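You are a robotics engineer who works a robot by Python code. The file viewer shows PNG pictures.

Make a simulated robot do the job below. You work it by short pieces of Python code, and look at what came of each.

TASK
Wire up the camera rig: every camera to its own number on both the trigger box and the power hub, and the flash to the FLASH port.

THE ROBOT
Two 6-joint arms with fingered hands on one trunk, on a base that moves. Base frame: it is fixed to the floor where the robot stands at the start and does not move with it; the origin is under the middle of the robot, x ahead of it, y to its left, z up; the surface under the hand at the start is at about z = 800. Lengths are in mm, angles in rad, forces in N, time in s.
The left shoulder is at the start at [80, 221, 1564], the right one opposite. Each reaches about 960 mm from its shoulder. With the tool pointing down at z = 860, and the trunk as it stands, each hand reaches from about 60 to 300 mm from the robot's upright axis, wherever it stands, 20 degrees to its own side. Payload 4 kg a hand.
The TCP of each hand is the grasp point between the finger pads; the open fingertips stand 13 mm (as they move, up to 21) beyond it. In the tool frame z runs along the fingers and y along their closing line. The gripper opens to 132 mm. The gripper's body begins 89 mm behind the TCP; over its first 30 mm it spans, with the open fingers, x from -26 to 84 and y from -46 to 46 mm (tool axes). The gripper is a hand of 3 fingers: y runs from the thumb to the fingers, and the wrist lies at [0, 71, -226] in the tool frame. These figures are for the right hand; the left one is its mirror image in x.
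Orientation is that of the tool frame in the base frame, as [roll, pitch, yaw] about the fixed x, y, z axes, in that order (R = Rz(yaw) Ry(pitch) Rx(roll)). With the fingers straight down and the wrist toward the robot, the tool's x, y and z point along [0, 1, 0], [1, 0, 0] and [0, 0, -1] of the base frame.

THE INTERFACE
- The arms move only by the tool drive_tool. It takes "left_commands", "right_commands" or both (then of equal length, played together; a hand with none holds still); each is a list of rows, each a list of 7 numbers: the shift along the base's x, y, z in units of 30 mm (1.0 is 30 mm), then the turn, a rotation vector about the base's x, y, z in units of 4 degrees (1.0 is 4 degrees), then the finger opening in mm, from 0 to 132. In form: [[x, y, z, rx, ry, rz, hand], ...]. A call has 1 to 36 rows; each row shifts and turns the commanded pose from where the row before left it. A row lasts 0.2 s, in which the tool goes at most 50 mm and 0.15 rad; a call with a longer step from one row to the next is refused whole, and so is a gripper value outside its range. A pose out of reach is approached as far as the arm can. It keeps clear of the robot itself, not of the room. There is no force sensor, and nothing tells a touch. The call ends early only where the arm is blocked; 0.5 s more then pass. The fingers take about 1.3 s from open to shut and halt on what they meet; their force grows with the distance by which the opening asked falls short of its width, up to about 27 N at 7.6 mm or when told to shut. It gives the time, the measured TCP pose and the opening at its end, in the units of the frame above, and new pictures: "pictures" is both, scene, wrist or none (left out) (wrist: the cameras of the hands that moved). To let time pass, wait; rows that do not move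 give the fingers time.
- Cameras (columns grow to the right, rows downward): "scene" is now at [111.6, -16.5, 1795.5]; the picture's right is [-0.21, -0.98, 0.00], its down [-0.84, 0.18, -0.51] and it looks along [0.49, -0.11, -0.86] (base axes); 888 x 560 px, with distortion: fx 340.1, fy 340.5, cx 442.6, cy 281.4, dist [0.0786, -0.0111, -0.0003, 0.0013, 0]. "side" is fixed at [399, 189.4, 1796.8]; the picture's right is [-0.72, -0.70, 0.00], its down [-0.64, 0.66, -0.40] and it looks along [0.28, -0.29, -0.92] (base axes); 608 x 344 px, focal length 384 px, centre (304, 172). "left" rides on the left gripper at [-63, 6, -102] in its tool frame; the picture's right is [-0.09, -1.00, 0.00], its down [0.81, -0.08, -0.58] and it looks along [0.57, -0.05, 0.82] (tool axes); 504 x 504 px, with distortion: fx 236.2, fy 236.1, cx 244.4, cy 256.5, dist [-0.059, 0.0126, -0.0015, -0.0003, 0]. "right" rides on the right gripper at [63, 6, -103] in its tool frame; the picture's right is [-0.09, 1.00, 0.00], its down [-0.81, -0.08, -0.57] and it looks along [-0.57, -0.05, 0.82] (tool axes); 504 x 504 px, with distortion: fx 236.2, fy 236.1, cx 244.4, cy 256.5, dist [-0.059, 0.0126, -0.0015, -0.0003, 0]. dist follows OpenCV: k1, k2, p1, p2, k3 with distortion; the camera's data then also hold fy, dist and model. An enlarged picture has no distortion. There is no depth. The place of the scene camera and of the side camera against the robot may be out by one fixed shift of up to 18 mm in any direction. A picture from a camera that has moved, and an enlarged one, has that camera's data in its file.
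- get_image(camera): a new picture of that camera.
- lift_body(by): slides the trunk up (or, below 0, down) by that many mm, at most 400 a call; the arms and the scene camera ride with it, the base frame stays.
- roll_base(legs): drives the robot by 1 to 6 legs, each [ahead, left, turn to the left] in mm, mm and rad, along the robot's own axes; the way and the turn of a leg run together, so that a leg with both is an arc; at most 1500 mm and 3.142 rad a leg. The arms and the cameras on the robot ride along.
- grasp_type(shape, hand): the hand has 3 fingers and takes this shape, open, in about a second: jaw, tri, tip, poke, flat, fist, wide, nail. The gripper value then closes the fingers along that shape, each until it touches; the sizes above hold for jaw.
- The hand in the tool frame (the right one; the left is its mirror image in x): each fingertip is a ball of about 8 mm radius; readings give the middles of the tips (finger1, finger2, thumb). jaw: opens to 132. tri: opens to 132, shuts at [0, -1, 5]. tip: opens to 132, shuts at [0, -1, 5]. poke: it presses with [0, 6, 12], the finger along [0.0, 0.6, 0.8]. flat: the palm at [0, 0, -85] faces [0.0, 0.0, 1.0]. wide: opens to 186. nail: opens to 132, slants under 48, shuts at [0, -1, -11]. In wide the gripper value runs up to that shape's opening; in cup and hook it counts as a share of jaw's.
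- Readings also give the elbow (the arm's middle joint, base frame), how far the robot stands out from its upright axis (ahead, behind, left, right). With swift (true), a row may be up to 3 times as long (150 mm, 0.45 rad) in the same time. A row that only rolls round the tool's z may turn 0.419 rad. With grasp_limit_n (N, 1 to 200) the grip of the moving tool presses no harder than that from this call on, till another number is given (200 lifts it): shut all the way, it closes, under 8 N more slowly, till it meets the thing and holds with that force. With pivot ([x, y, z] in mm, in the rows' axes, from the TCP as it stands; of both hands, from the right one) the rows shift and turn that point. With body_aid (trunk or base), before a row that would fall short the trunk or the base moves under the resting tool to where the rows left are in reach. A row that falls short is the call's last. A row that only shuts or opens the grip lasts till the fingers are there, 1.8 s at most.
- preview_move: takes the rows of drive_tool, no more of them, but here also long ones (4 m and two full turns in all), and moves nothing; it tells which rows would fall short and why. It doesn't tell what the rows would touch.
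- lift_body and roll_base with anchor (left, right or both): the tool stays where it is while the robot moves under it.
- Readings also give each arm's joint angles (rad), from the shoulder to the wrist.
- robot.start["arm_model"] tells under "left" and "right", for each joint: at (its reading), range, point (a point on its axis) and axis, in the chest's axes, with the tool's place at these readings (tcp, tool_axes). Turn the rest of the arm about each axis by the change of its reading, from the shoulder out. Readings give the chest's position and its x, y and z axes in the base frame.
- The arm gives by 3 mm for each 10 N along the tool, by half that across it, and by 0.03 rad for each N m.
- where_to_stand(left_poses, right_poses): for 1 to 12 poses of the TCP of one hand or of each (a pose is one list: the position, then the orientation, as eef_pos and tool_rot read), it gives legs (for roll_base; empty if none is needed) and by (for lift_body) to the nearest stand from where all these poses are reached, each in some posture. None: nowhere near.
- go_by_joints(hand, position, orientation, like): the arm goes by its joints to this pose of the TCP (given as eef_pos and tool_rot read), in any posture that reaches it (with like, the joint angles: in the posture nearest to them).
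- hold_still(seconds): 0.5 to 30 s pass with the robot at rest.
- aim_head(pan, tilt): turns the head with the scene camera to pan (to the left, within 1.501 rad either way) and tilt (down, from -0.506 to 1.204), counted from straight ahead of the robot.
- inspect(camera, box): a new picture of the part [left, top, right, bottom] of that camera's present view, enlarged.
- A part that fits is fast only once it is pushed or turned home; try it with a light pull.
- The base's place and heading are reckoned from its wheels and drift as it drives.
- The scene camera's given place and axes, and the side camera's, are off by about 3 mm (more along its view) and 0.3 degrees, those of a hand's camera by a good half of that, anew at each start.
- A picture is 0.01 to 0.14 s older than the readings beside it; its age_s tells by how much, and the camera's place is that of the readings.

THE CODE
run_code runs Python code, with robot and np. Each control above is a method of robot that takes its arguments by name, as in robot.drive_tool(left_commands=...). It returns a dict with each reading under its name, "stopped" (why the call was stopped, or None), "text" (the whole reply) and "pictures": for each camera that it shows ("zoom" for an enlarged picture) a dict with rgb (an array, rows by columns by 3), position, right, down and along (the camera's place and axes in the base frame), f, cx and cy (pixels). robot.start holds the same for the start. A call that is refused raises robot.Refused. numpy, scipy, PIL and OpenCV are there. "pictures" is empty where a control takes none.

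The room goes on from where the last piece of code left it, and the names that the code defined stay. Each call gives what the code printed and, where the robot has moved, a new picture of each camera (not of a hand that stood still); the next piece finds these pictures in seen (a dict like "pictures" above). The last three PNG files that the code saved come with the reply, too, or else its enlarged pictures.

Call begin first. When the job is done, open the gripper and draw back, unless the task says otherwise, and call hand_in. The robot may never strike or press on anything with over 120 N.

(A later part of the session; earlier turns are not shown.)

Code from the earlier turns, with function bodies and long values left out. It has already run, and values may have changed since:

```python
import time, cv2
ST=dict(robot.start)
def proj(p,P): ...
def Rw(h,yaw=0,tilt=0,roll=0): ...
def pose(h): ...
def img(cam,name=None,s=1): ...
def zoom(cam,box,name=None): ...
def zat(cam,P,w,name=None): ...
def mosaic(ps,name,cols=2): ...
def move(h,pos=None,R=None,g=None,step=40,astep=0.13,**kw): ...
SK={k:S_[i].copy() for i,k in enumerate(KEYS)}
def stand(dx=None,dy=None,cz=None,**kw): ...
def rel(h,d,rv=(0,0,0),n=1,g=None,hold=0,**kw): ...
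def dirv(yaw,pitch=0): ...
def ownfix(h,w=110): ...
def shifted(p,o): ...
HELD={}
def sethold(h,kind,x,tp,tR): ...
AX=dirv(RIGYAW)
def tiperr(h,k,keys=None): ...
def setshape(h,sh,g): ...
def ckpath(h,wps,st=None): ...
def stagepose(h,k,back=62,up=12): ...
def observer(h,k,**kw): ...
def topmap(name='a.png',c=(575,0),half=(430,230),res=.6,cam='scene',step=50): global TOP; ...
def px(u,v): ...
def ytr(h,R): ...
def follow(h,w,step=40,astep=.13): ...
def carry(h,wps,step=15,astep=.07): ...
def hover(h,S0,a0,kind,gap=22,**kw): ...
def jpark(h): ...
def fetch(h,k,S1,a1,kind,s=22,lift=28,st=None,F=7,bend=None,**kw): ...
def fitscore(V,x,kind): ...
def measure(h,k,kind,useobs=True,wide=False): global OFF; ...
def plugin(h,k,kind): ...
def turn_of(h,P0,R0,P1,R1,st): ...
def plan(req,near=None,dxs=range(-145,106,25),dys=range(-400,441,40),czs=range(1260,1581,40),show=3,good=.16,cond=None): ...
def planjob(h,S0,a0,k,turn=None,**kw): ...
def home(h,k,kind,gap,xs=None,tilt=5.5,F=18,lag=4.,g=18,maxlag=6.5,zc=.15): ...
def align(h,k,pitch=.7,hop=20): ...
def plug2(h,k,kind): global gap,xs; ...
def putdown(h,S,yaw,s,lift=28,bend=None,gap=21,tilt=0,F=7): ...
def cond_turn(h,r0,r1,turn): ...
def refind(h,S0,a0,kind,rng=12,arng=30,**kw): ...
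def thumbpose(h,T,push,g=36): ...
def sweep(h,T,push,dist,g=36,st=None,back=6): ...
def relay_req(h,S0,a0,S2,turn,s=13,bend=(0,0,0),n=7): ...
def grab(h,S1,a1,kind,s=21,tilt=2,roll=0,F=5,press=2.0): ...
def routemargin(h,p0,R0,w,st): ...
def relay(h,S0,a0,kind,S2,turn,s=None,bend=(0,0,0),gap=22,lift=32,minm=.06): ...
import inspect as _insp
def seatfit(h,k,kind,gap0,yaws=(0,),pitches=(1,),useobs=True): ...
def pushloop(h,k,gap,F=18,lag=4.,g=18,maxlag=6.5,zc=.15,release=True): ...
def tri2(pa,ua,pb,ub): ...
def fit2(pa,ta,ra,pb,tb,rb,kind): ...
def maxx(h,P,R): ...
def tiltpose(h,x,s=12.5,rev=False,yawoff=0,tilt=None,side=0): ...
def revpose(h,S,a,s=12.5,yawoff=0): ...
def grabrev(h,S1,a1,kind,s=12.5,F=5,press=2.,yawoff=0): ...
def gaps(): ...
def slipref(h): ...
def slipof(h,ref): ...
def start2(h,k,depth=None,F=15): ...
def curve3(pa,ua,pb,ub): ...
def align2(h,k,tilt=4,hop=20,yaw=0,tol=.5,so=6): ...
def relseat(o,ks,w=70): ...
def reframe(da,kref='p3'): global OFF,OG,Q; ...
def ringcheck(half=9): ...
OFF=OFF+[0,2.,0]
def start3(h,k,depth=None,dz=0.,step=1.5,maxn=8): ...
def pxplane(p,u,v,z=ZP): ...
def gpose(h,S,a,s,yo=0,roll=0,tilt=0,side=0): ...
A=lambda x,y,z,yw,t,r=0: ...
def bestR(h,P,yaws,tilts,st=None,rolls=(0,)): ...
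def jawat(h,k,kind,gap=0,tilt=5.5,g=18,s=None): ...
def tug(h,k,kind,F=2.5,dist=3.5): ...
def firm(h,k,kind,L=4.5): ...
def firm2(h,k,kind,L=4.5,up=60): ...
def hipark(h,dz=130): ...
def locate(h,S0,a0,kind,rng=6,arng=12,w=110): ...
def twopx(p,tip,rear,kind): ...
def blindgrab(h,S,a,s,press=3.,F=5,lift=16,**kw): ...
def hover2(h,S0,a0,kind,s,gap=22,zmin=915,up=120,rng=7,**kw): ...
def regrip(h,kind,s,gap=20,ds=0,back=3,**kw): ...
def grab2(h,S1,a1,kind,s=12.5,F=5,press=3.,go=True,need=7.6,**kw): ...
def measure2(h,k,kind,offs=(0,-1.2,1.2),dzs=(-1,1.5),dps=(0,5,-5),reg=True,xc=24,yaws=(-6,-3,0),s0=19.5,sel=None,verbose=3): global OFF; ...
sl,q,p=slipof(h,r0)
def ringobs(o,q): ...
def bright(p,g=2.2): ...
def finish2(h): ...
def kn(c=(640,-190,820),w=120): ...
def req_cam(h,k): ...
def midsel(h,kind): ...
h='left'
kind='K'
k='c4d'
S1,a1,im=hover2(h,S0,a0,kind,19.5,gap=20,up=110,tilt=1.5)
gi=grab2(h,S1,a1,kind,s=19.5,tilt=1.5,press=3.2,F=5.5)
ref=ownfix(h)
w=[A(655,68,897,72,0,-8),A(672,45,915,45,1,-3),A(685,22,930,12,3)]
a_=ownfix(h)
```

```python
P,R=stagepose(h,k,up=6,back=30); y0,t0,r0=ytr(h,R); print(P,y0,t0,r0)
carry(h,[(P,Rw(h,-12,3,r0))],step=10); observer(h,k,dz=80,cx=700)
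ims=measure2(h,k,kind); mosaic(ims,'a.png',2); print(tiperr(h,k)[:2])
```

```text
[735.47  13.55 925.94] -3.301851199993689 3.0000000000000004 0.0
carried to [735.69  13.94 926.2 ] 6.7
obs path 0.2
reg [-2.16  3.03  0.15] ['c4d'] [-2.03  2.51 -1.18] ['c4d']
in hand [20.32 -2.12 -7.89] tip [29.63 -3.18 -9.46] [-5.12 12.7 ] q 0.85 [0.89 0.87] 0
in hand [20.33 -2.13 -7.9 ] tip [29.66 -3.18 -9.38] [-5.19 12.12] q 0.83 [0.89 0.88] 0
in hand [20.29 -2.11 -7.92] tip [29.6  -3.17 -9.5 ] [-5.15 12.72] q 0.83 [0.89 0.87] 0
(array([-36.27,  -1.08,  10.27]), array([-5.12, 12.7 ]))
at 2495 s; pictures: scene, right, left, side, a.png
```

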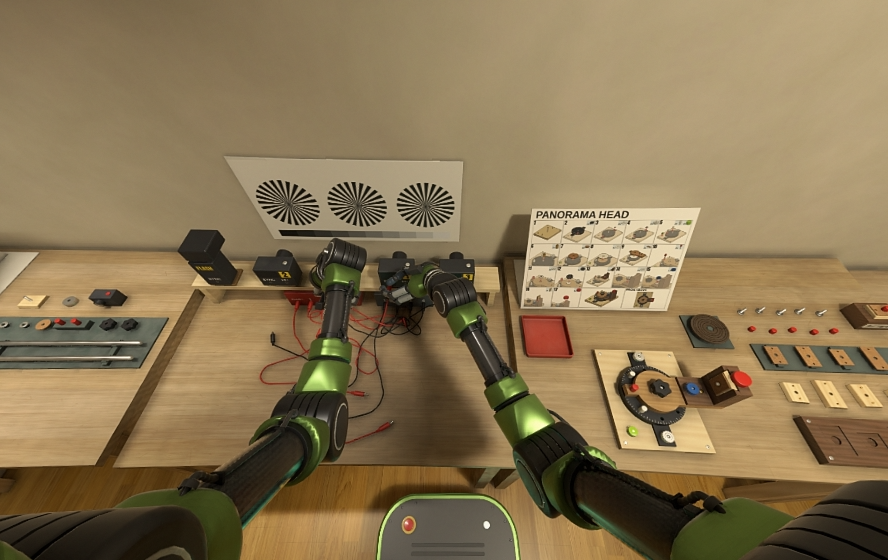

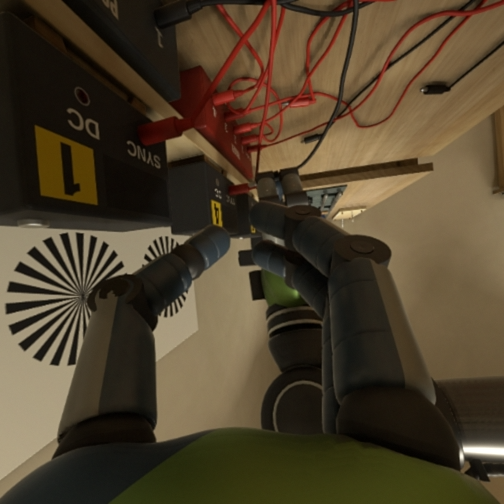

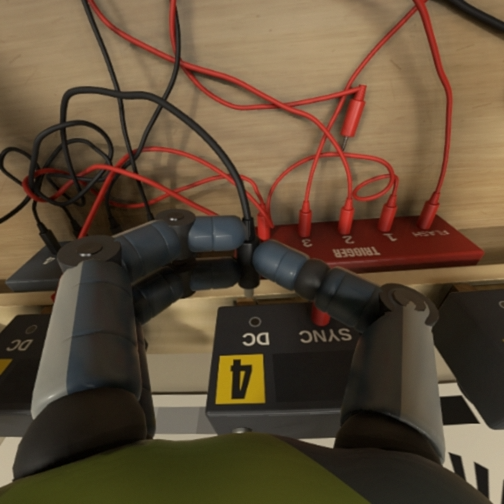

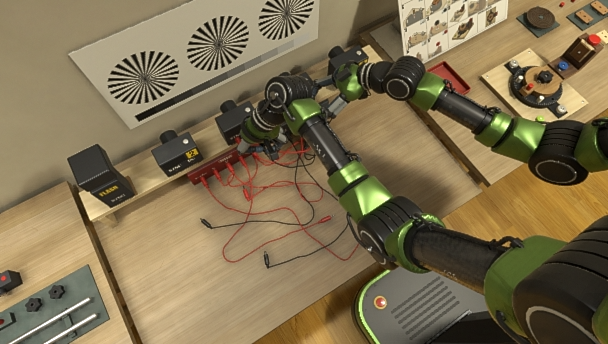

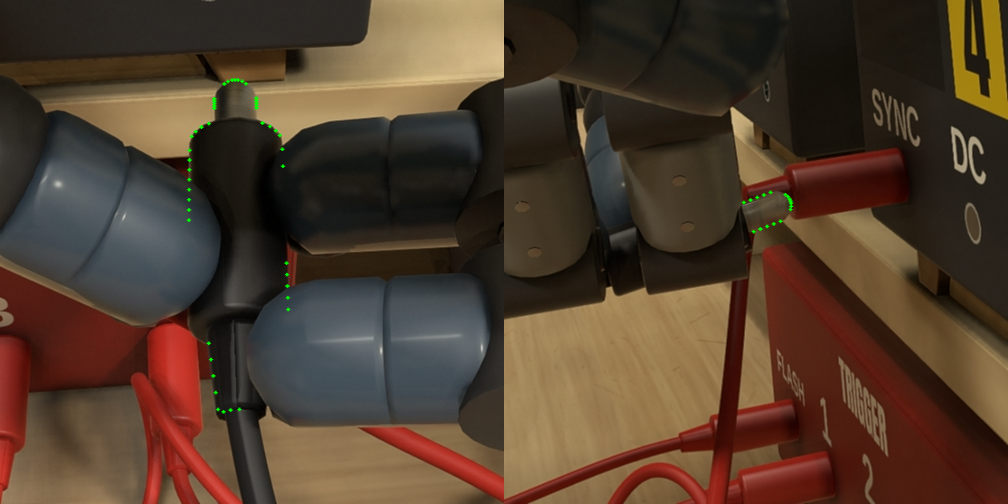

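```python
r=align2(h,k,tilt=1.5,hop=0); print(tiperr(h,k)[:2])
ims=measure2(h,k,kind,verbose=1); print(tiperr(h,k)[:2]); mosaic(ims,'a.png',2)
```

```text
align [-36.27  -1.08  10.27] [-5.12 12.7 ] [0.28 1.67 4.36] hand [-7.4  1.5 -0.2]
servo [-8.4  -1.48 -0.3 ] [-1.21 10.69] ['c4d']
servo [-5.87  0.2  -0.6 ] [-1.17 10.74] ['c4d']
servo [-6.   -0.35  0.49] [-1.23 10.74] ['c4d']
servo [-5.32  0.28 -1.01] [-1.23 10.7 ] ['c4d']
servo [-5.58 -0.55  0.23] [-1.21 10.69] ['c4d']
servo [-6.3   0.07  1.01] [-1.21 10.69] ['c4d']
servo [-5.18  0.62 -0.97] [-1.2  10.69] ['c4d']
servo [-6.41  0.05  0.06] [-1.21 10.72] ['c4d']
(array([-6.41,  0.05,  0.07]), array([-1.21, 10.72]))
reg [-1.53  2.96  0.37] ['c4d'] [-1.86  2.96  0.  ] []
in hand [30.92 -3.6   3.31] tip [40.26 -3.98  1.66] [-5.43 11.17] q 0.91 [0.71 0.25] 1.2
(array([  4.7 ,  -0.47, -11.05]), array([-5.43, 11.17]))
at 2505 s; pictures: scene, left, side, a.png
```

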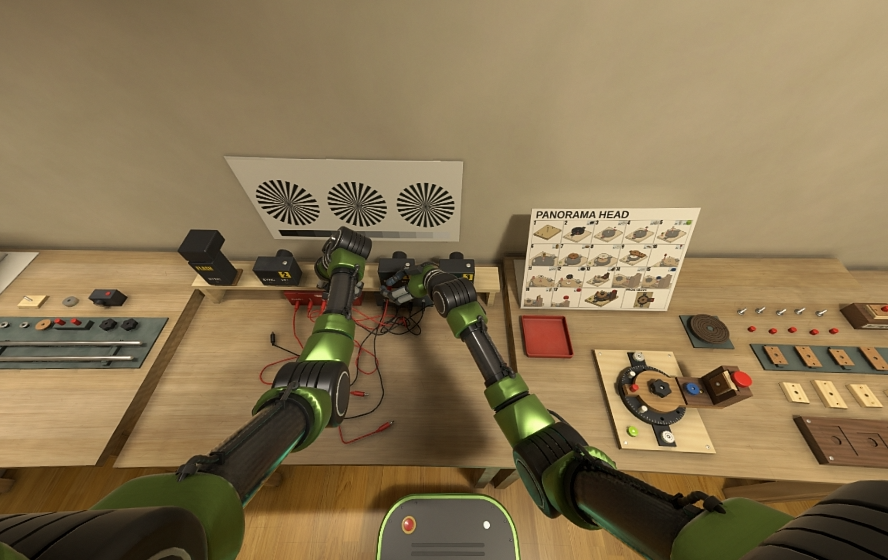

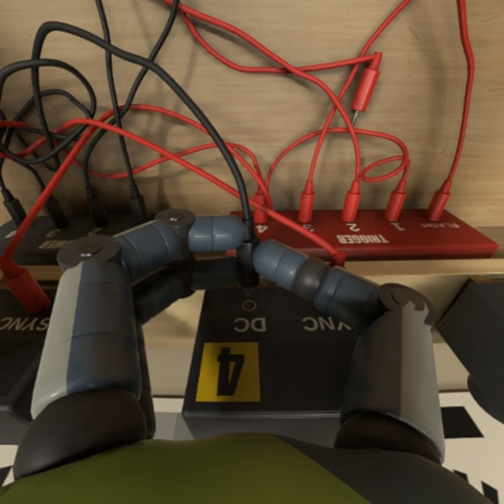

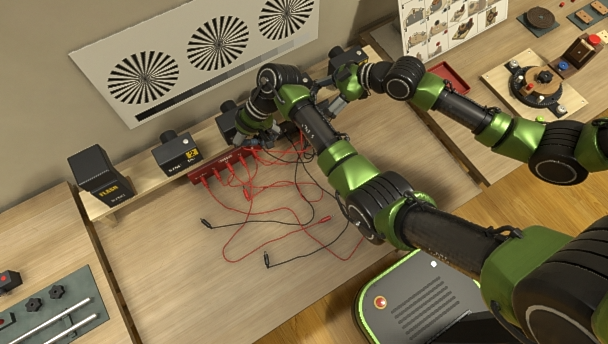

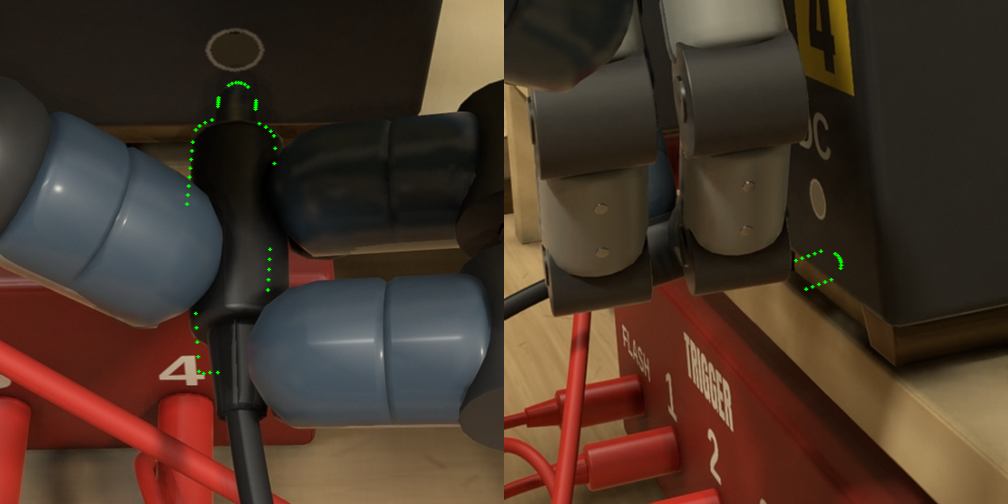

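```python
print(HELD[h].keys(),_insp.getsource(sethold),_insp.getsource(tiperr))
S_=np.array([20.32,-2.12,-7.89]); T_=np.array([29.63,-3.18,-9.46]); HELD[h]['S']=S_+[-.15,.1,0]; HELD[h]['d']=(T_-S_)/np.linalg.norm(T_-S_)
print(tiperr(h,k)[:3])
```

```text
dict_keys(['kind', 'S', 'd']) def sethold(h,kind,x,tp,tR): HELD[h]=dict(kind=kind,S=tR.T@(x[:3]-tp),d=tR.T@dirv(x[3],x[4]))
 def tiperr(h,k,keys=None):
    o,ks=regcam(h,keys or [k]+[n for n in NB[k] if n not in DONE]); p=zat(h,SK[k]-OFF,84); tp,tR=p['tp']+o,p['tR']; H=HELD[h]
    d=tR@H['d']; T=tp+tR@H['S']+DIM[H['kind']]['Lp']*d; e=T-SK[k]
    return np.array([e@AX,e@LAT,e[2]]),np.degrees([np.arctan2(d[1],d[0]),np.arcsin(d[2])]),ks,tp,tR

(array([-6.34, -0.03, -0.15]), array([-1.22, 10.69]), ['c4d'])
at 2505 s; pictures: 3875_zoom.png, 3876_zoom.png
```

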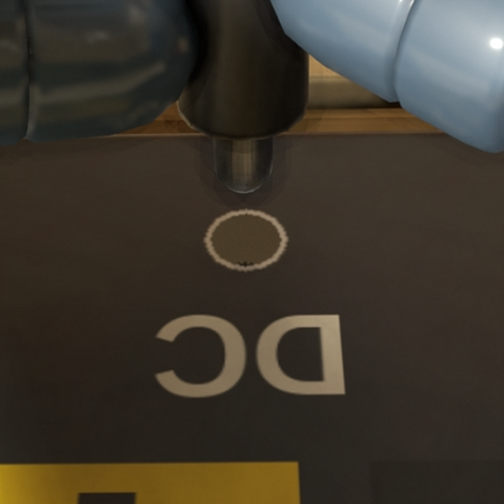

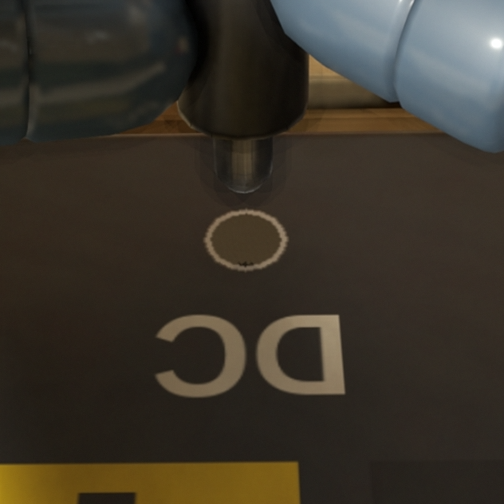

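```python
dp,sl,lag,ims=start3(h,k,depth=4.8,dz=.7); mosaic([bright(i) if 0 else i for i in ims]+[zat('right',SK[k]-OFF-10*AX,70)],'a.png',2)
```

```text
LOST
depth/slip/lag -3.2/s4.1/l0.6 gap 0.2
at 2508 s; pictures: scene, left, side, a.png
```

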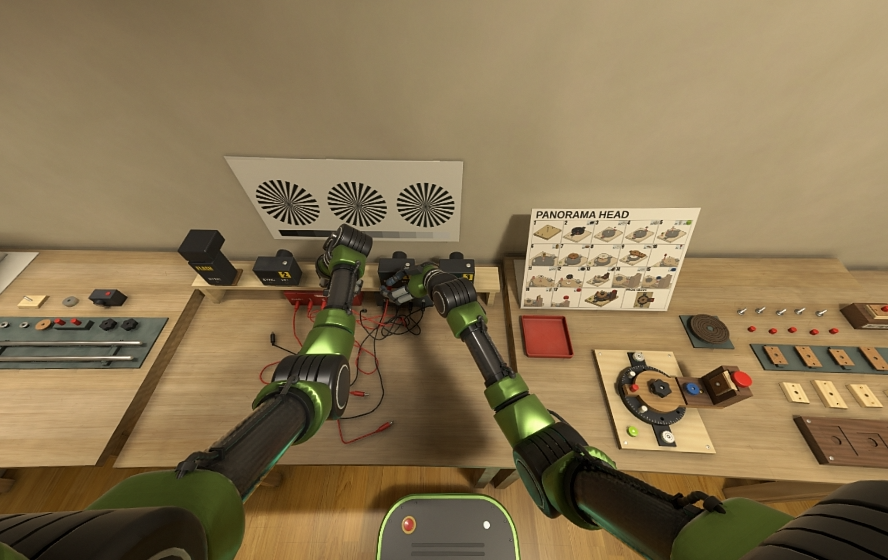

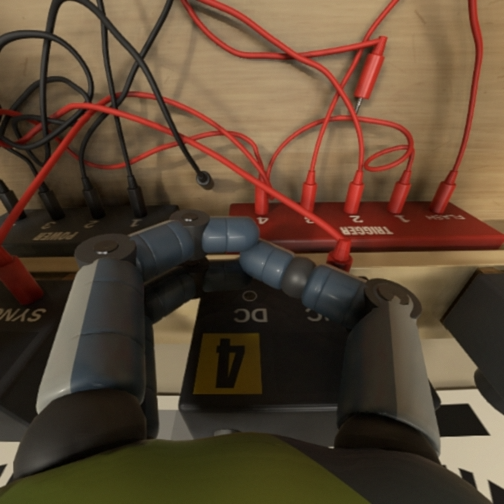

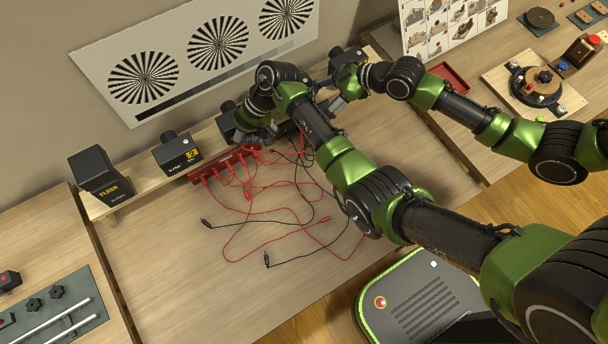

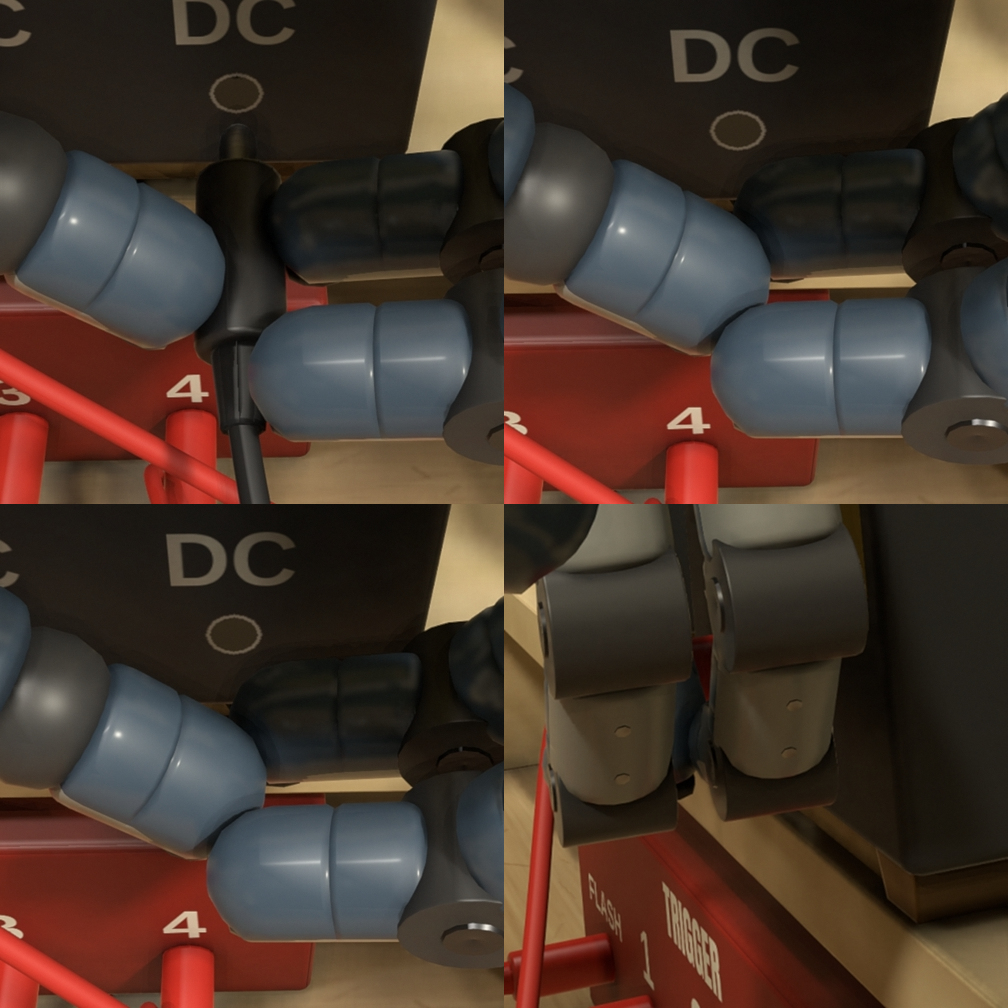

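```python
rel(h,[-12,0,0],n=2); rel(h,[-25,0,20],n=2,g=20,hold=2); a_=img(h); finish2(h); topmap('a.png')
mosaic([zat('scene',np.array([720,-30,820.]),90),kn((720,-30,820),110),a_],'b.png',2)
```

```text
at 2520 s; pictures: scene, right, left, side, a.png, b.png
```

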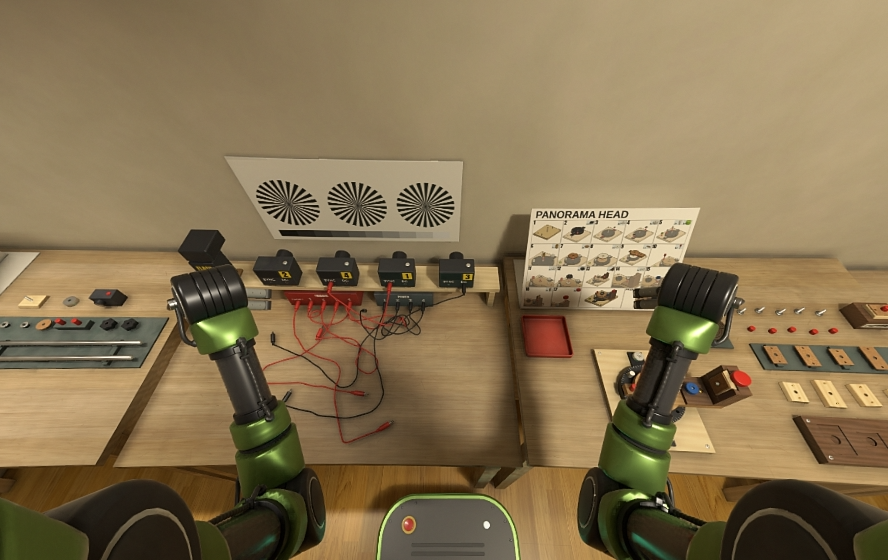

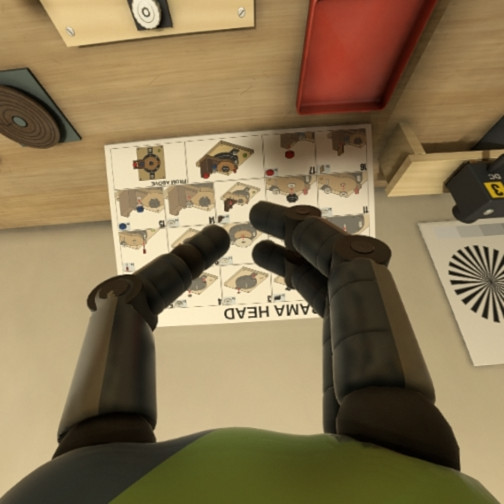

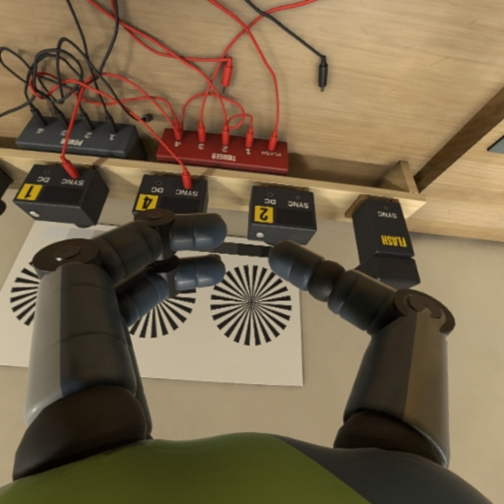

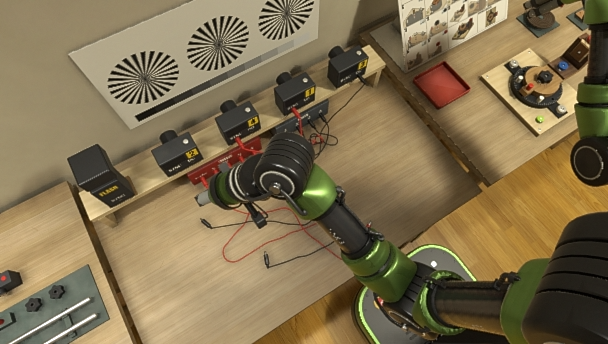

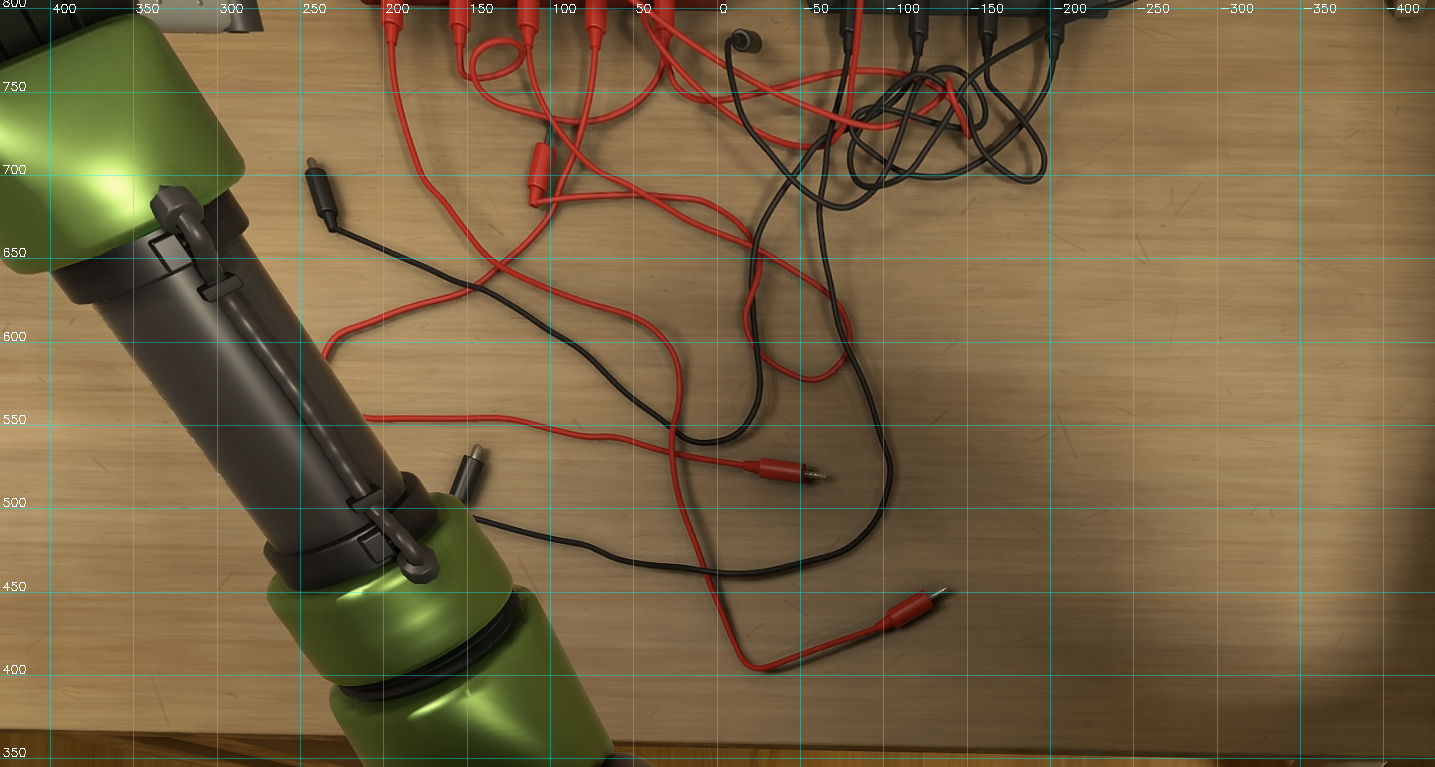

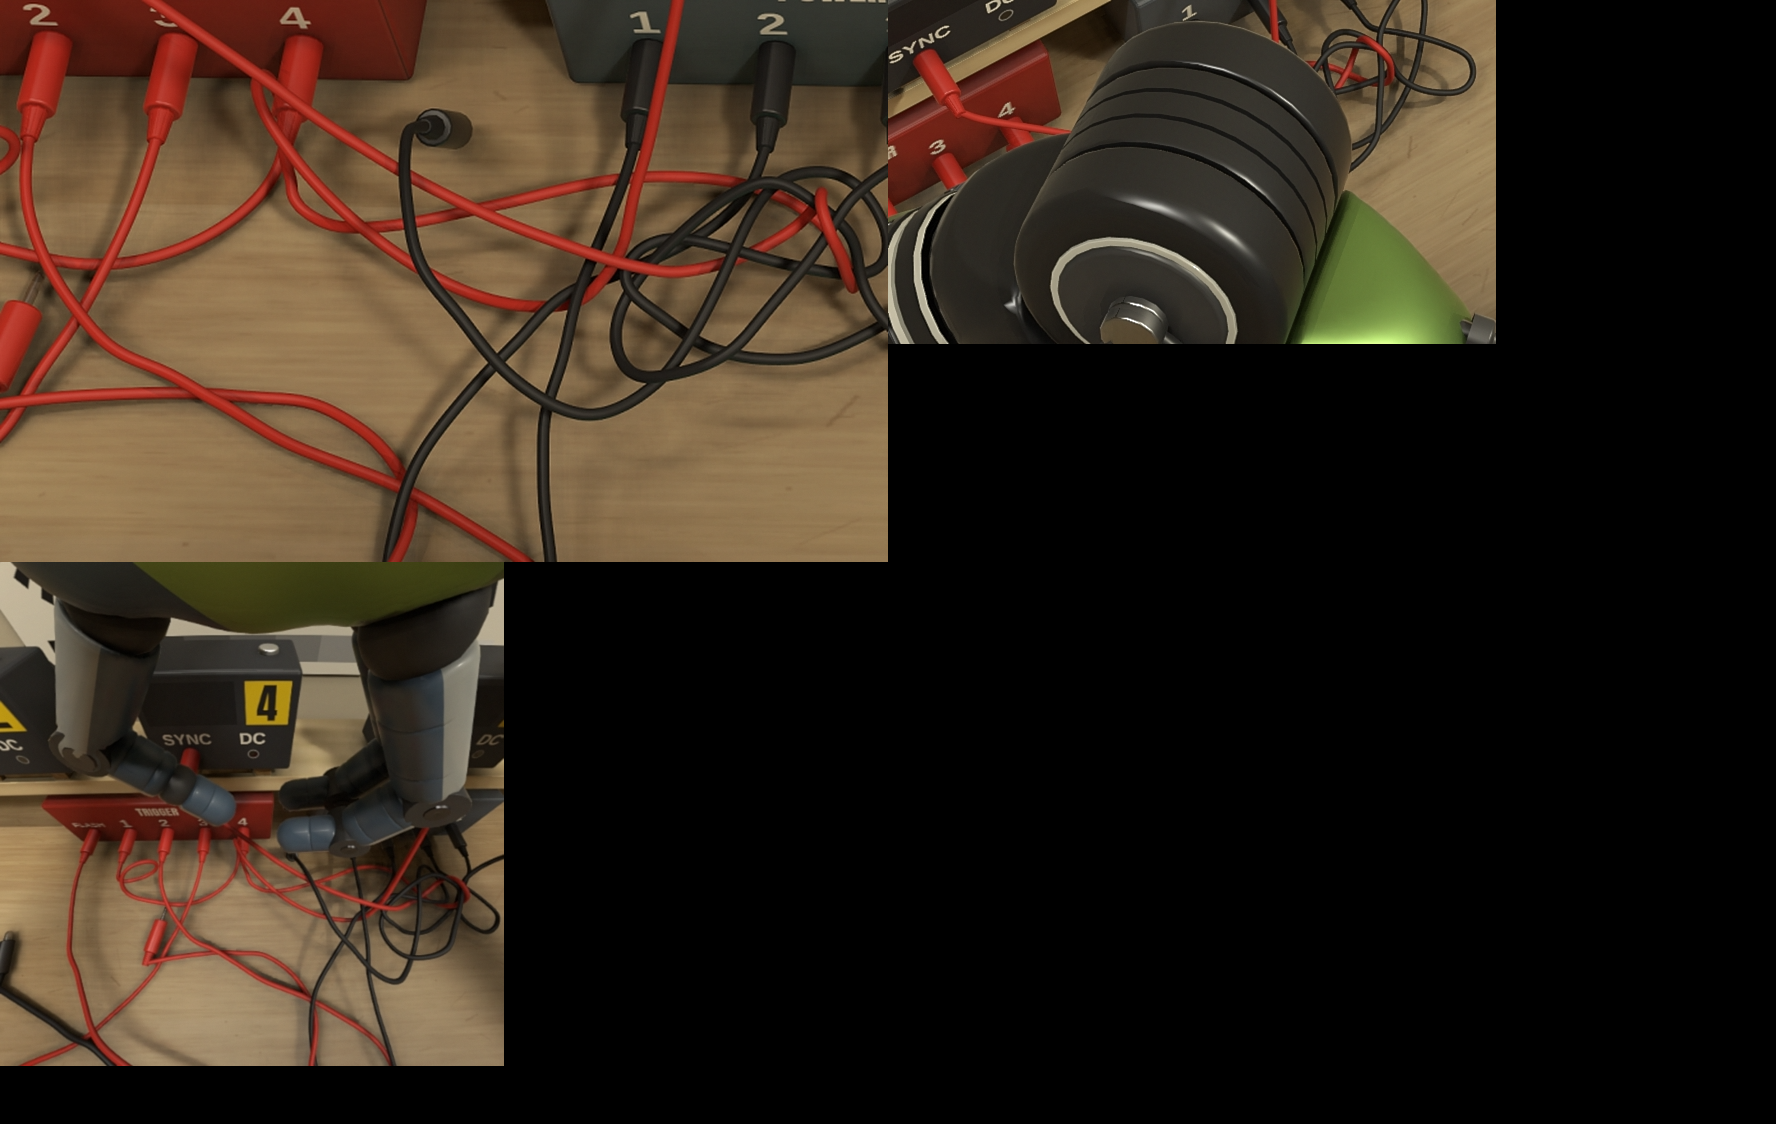

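```python
w=[(np.array([620,60,1010.]),Rw(h,-30,20)),(np.array([655,40,955.]),Rw(h,-55,15))]; print(ckpath(h,w)); follow(h,w); rel(h,[0,0,0],g=60,hold=3)
pa=shifted(zat(h,np.array([725,-45,825.]),230),OFF); pb=shifted(zat('scene',np.array([725,-45,825.]),75),OFF)
mosaic([pa,pb],'a.png',2)
```

```text
(0.22, array([ 0.28,  0.05,  0.  ,  1.83, -0.03, -1.15, -2.71]))
at 2524 s; pictures: scene, left, side, a.png
```

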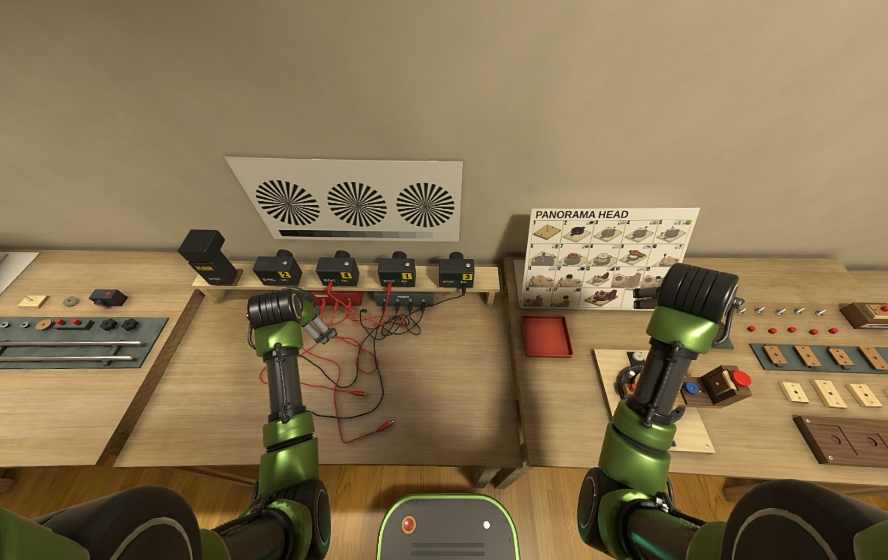

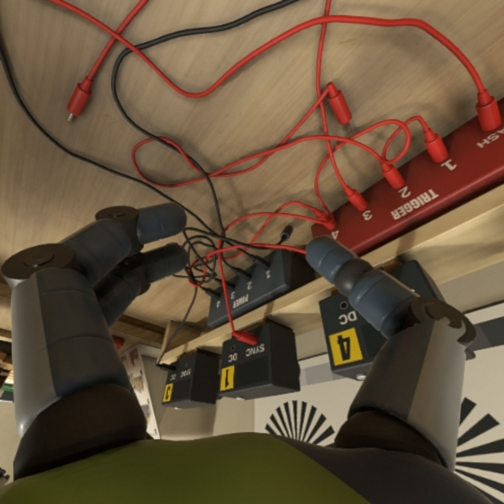

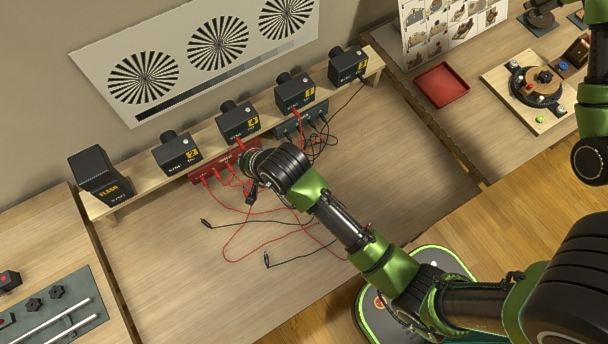

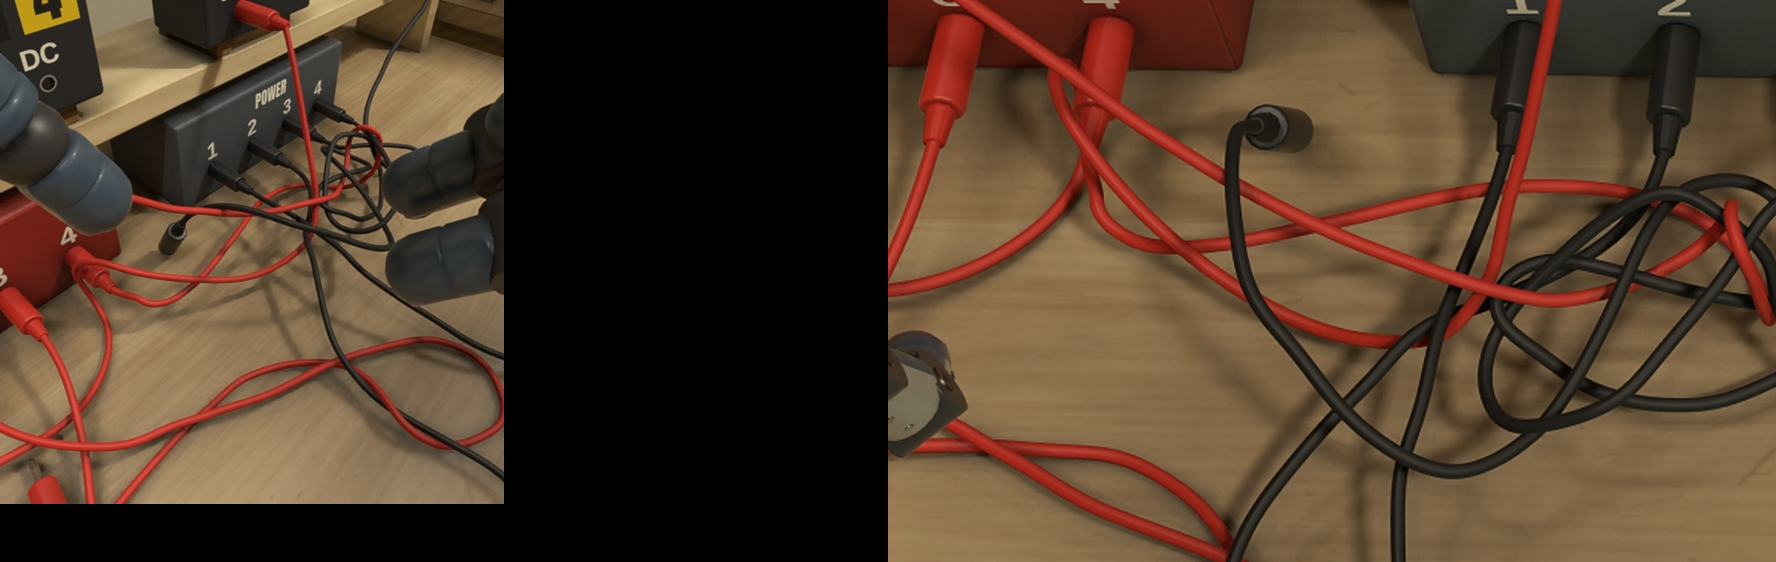

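```python
ub=[(1250-888,126),(1234-888,140),(1232-888,200),(1243-888,280),(1290-888,355),(1350-888,425),(1400-888,460),(1455-888,472),(1520-888,445)]
C=curve3(pa,[(186,217),(200,208),(222,204),(250,211),(280,220),(310,229),(345,240),(378,248)],pb,ub)
print(tri2(pa,(186,217),pb,(1250-888,126)),tri2(pa,(168,250),pb,(1295-888,131)))
```

```text
(186, 217) [754.3 -19.6 846.9] 0.08
(200, 208) [744.2 -21.2 858.6] 0.16
(222, 204) [730.8 -24.5 867.1] 0.49
(250, 211) [715.2 -27.8 869.9] 0.2
(280, 220) [699.4 -32.  870.6] 0.33
(310, 229) [687.4 -40.8 865.9] 0.34
(345, 240) [674.  -53.4 857.5] 0.5
(378, 248) [663.7 -72.4 844.2] 0.05
(array([756.79, -21.04, 844.95]), np.float64(1.2480539838223836)) (array([779.52, -21.78, 802.36]), np.float64(3.199020850555528))
at 2524 s; pictures: none, as the robot has not moved
```

```python
Cp=np.array([678,-49.,860]); R=Rw(h,47,22); P=Cp-OFF-R@[0,-.5,2.5]
w=[(np.array([640,-30,950.]),Rw(h,0,15)),(P-R[:,2]*45,R)]; print(ckpath(h,w+[(P,R),(np.array([600,-120,900.]),Rw(h,60,10)),(np.array([610,-200,900.]),Rw(h,80,0))]))
setshape(h,'jaw',22); follow(h,w); rel(h,[0,0,0],hold=2)
def mark(p,pts,col=(0,255,0)):
    im=p['rgb'].copy()
    for q in pts:
        u,v=proj(p,q); cv2.circle(im,(int(round(u)),int(round(v))),3,col,1)
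    return im
p=shifted(zat(h,Cp-OFF,170),OFF); mosaic([mark(p,C),zat('scene',Cp,90)],'a.png',2)
```

```text
(-0.34, array([-0.3 ,  0.38,  0.  ,  1.25,  0.11, -2.33,  0.17]))
Traceback (most recent call last):
  File "code304", line 4, in <module>
    setshape(h,'jaw',22); follow(h,w); rel(h,[0,0,0],hold=2)
                          ~~~~~~^^^^^
  File "code69", line 33, in follow
    if np.linalg.norm(e)>6 or np.linalg.norm(a)>2.5: raise Exception('follow off %s %s'%(e,a))
                                                     ^^^^^^^^^^^^^^^^^^^^^^^^^^^^^^^^^^^^^^^^^
Exception: follow off [-3.09  5.48  0.96] [-0.11  0.69 -4.89]
at 2531 s; pictures: scene, left, side
```

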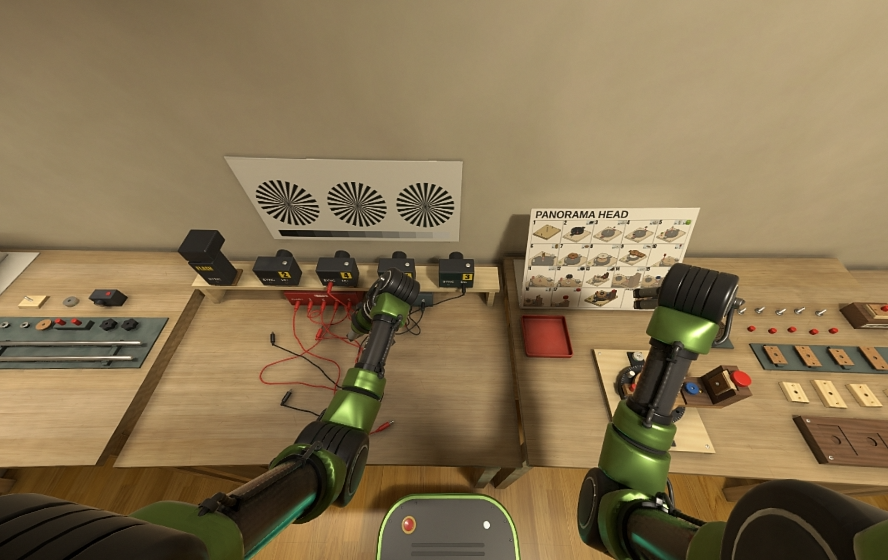

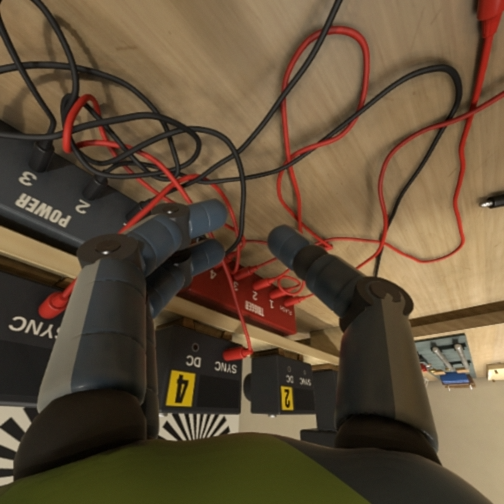

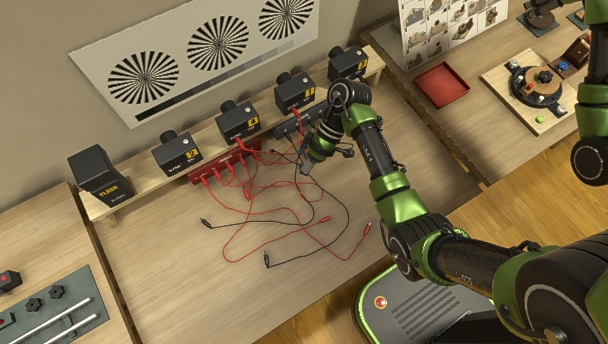

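```python
def mark(p,pts,col=(0,255,0)):
    im=p['rgb'].copy()
    for q in pts:
        u,v=proj(p,q); cv2.circle(im,(int(round(u)),int(round(v))),3,col,1)
    return im
R=Rw(h,47,22,-8); P=Cp-OFF-R@[0,-.5,2.5]
drag=[(np.array([630,-85,895.]),Rw(h,50,15,-10)),(np.array([600,-140,900.]),Rw(h,55,5,-12)),(np.array([610,-210,900.]),Rw(h,60,0,-12))]
st,m=plan([(h,P,R),(h,P-R[:,2]*45,R)]+[(h,a,b) for a,b in drag])
```

```text
plan [(0.14, [80, -360, 1580]), (0.14, [80, -320, 1580]), (0.14, [80, -400, 1580])]
at 2531 s; pictures: none, as the robot has not moved
```

```python
move(h,pose(h)[0]+[-30,0,30],Rw(h,30,15,-8)); stand(85,-320,1580,anchor='left')
move(h,P-R[:,2]*35,R); rel(h,[0,0,0],hold=2)
p=shifted(zat(h,Cp-OFF,170),OFF); mosaic([mark(p,C),zat('scene',Cp,90)],'a.png',2)
```

```text
base [  83.47 -319.59   -0.  ] chest [  86.96 -317.4  1576.8 ]
at 2538 s; pictures: scene, right, left, side, a.png
```

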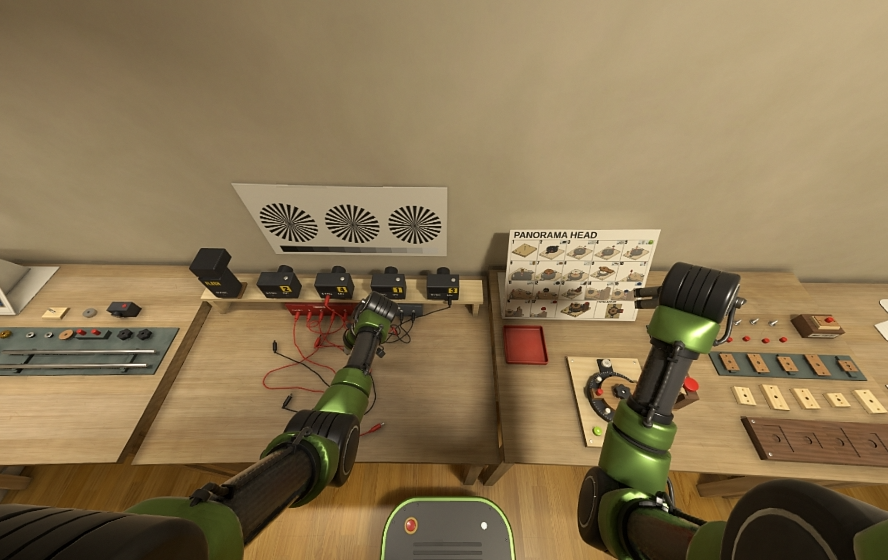

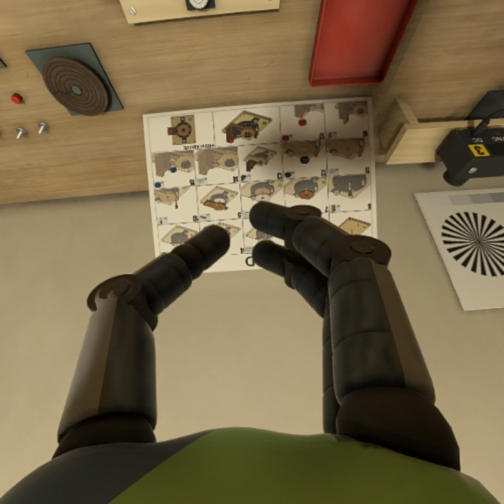

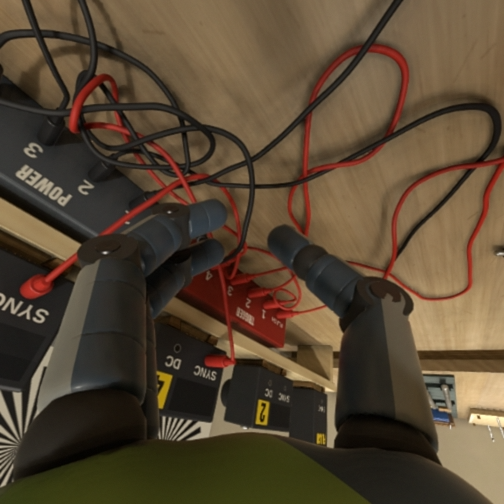

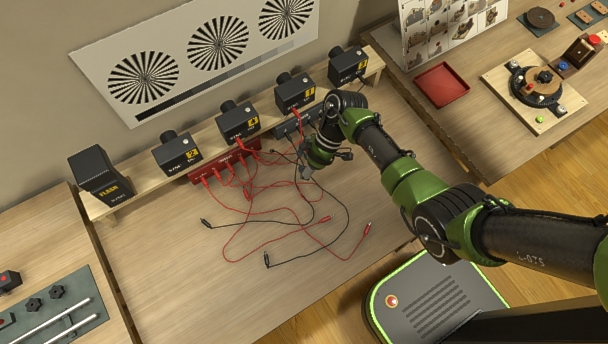

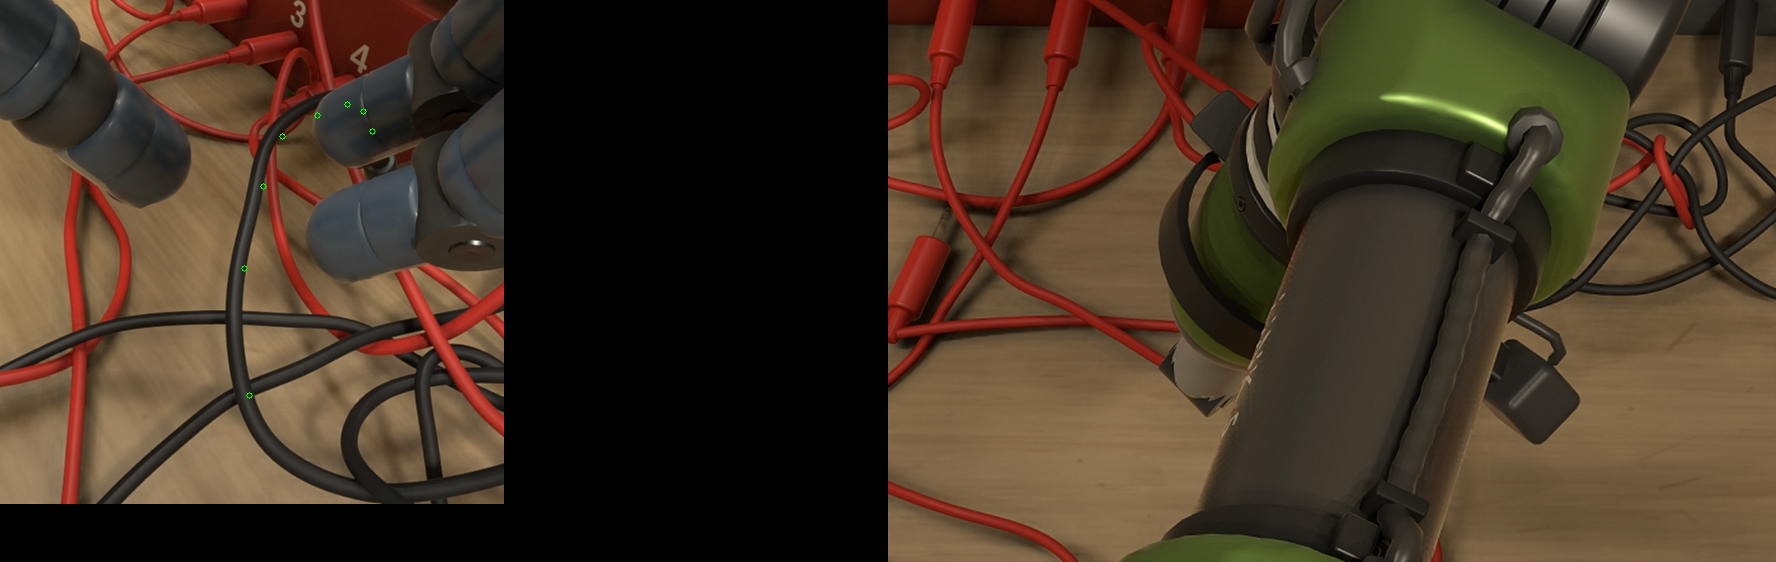

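```python
move(h,P+1.2*dirv(137),R,step=12); rel(h,[0,0,0],hold=2); a_=zoom(h,[150,130,370,350])
rel(h,[0,0,0],g=0,grasp_limit_n=8,hold=2); b_=zoom(h,[150,130,370,350]); print(ST[h+'_finger_gap']); mosaic([a_,b_],'a.png')
```

```text
0.0
at 2541 s; pictures: scene, left, side, a.png
```

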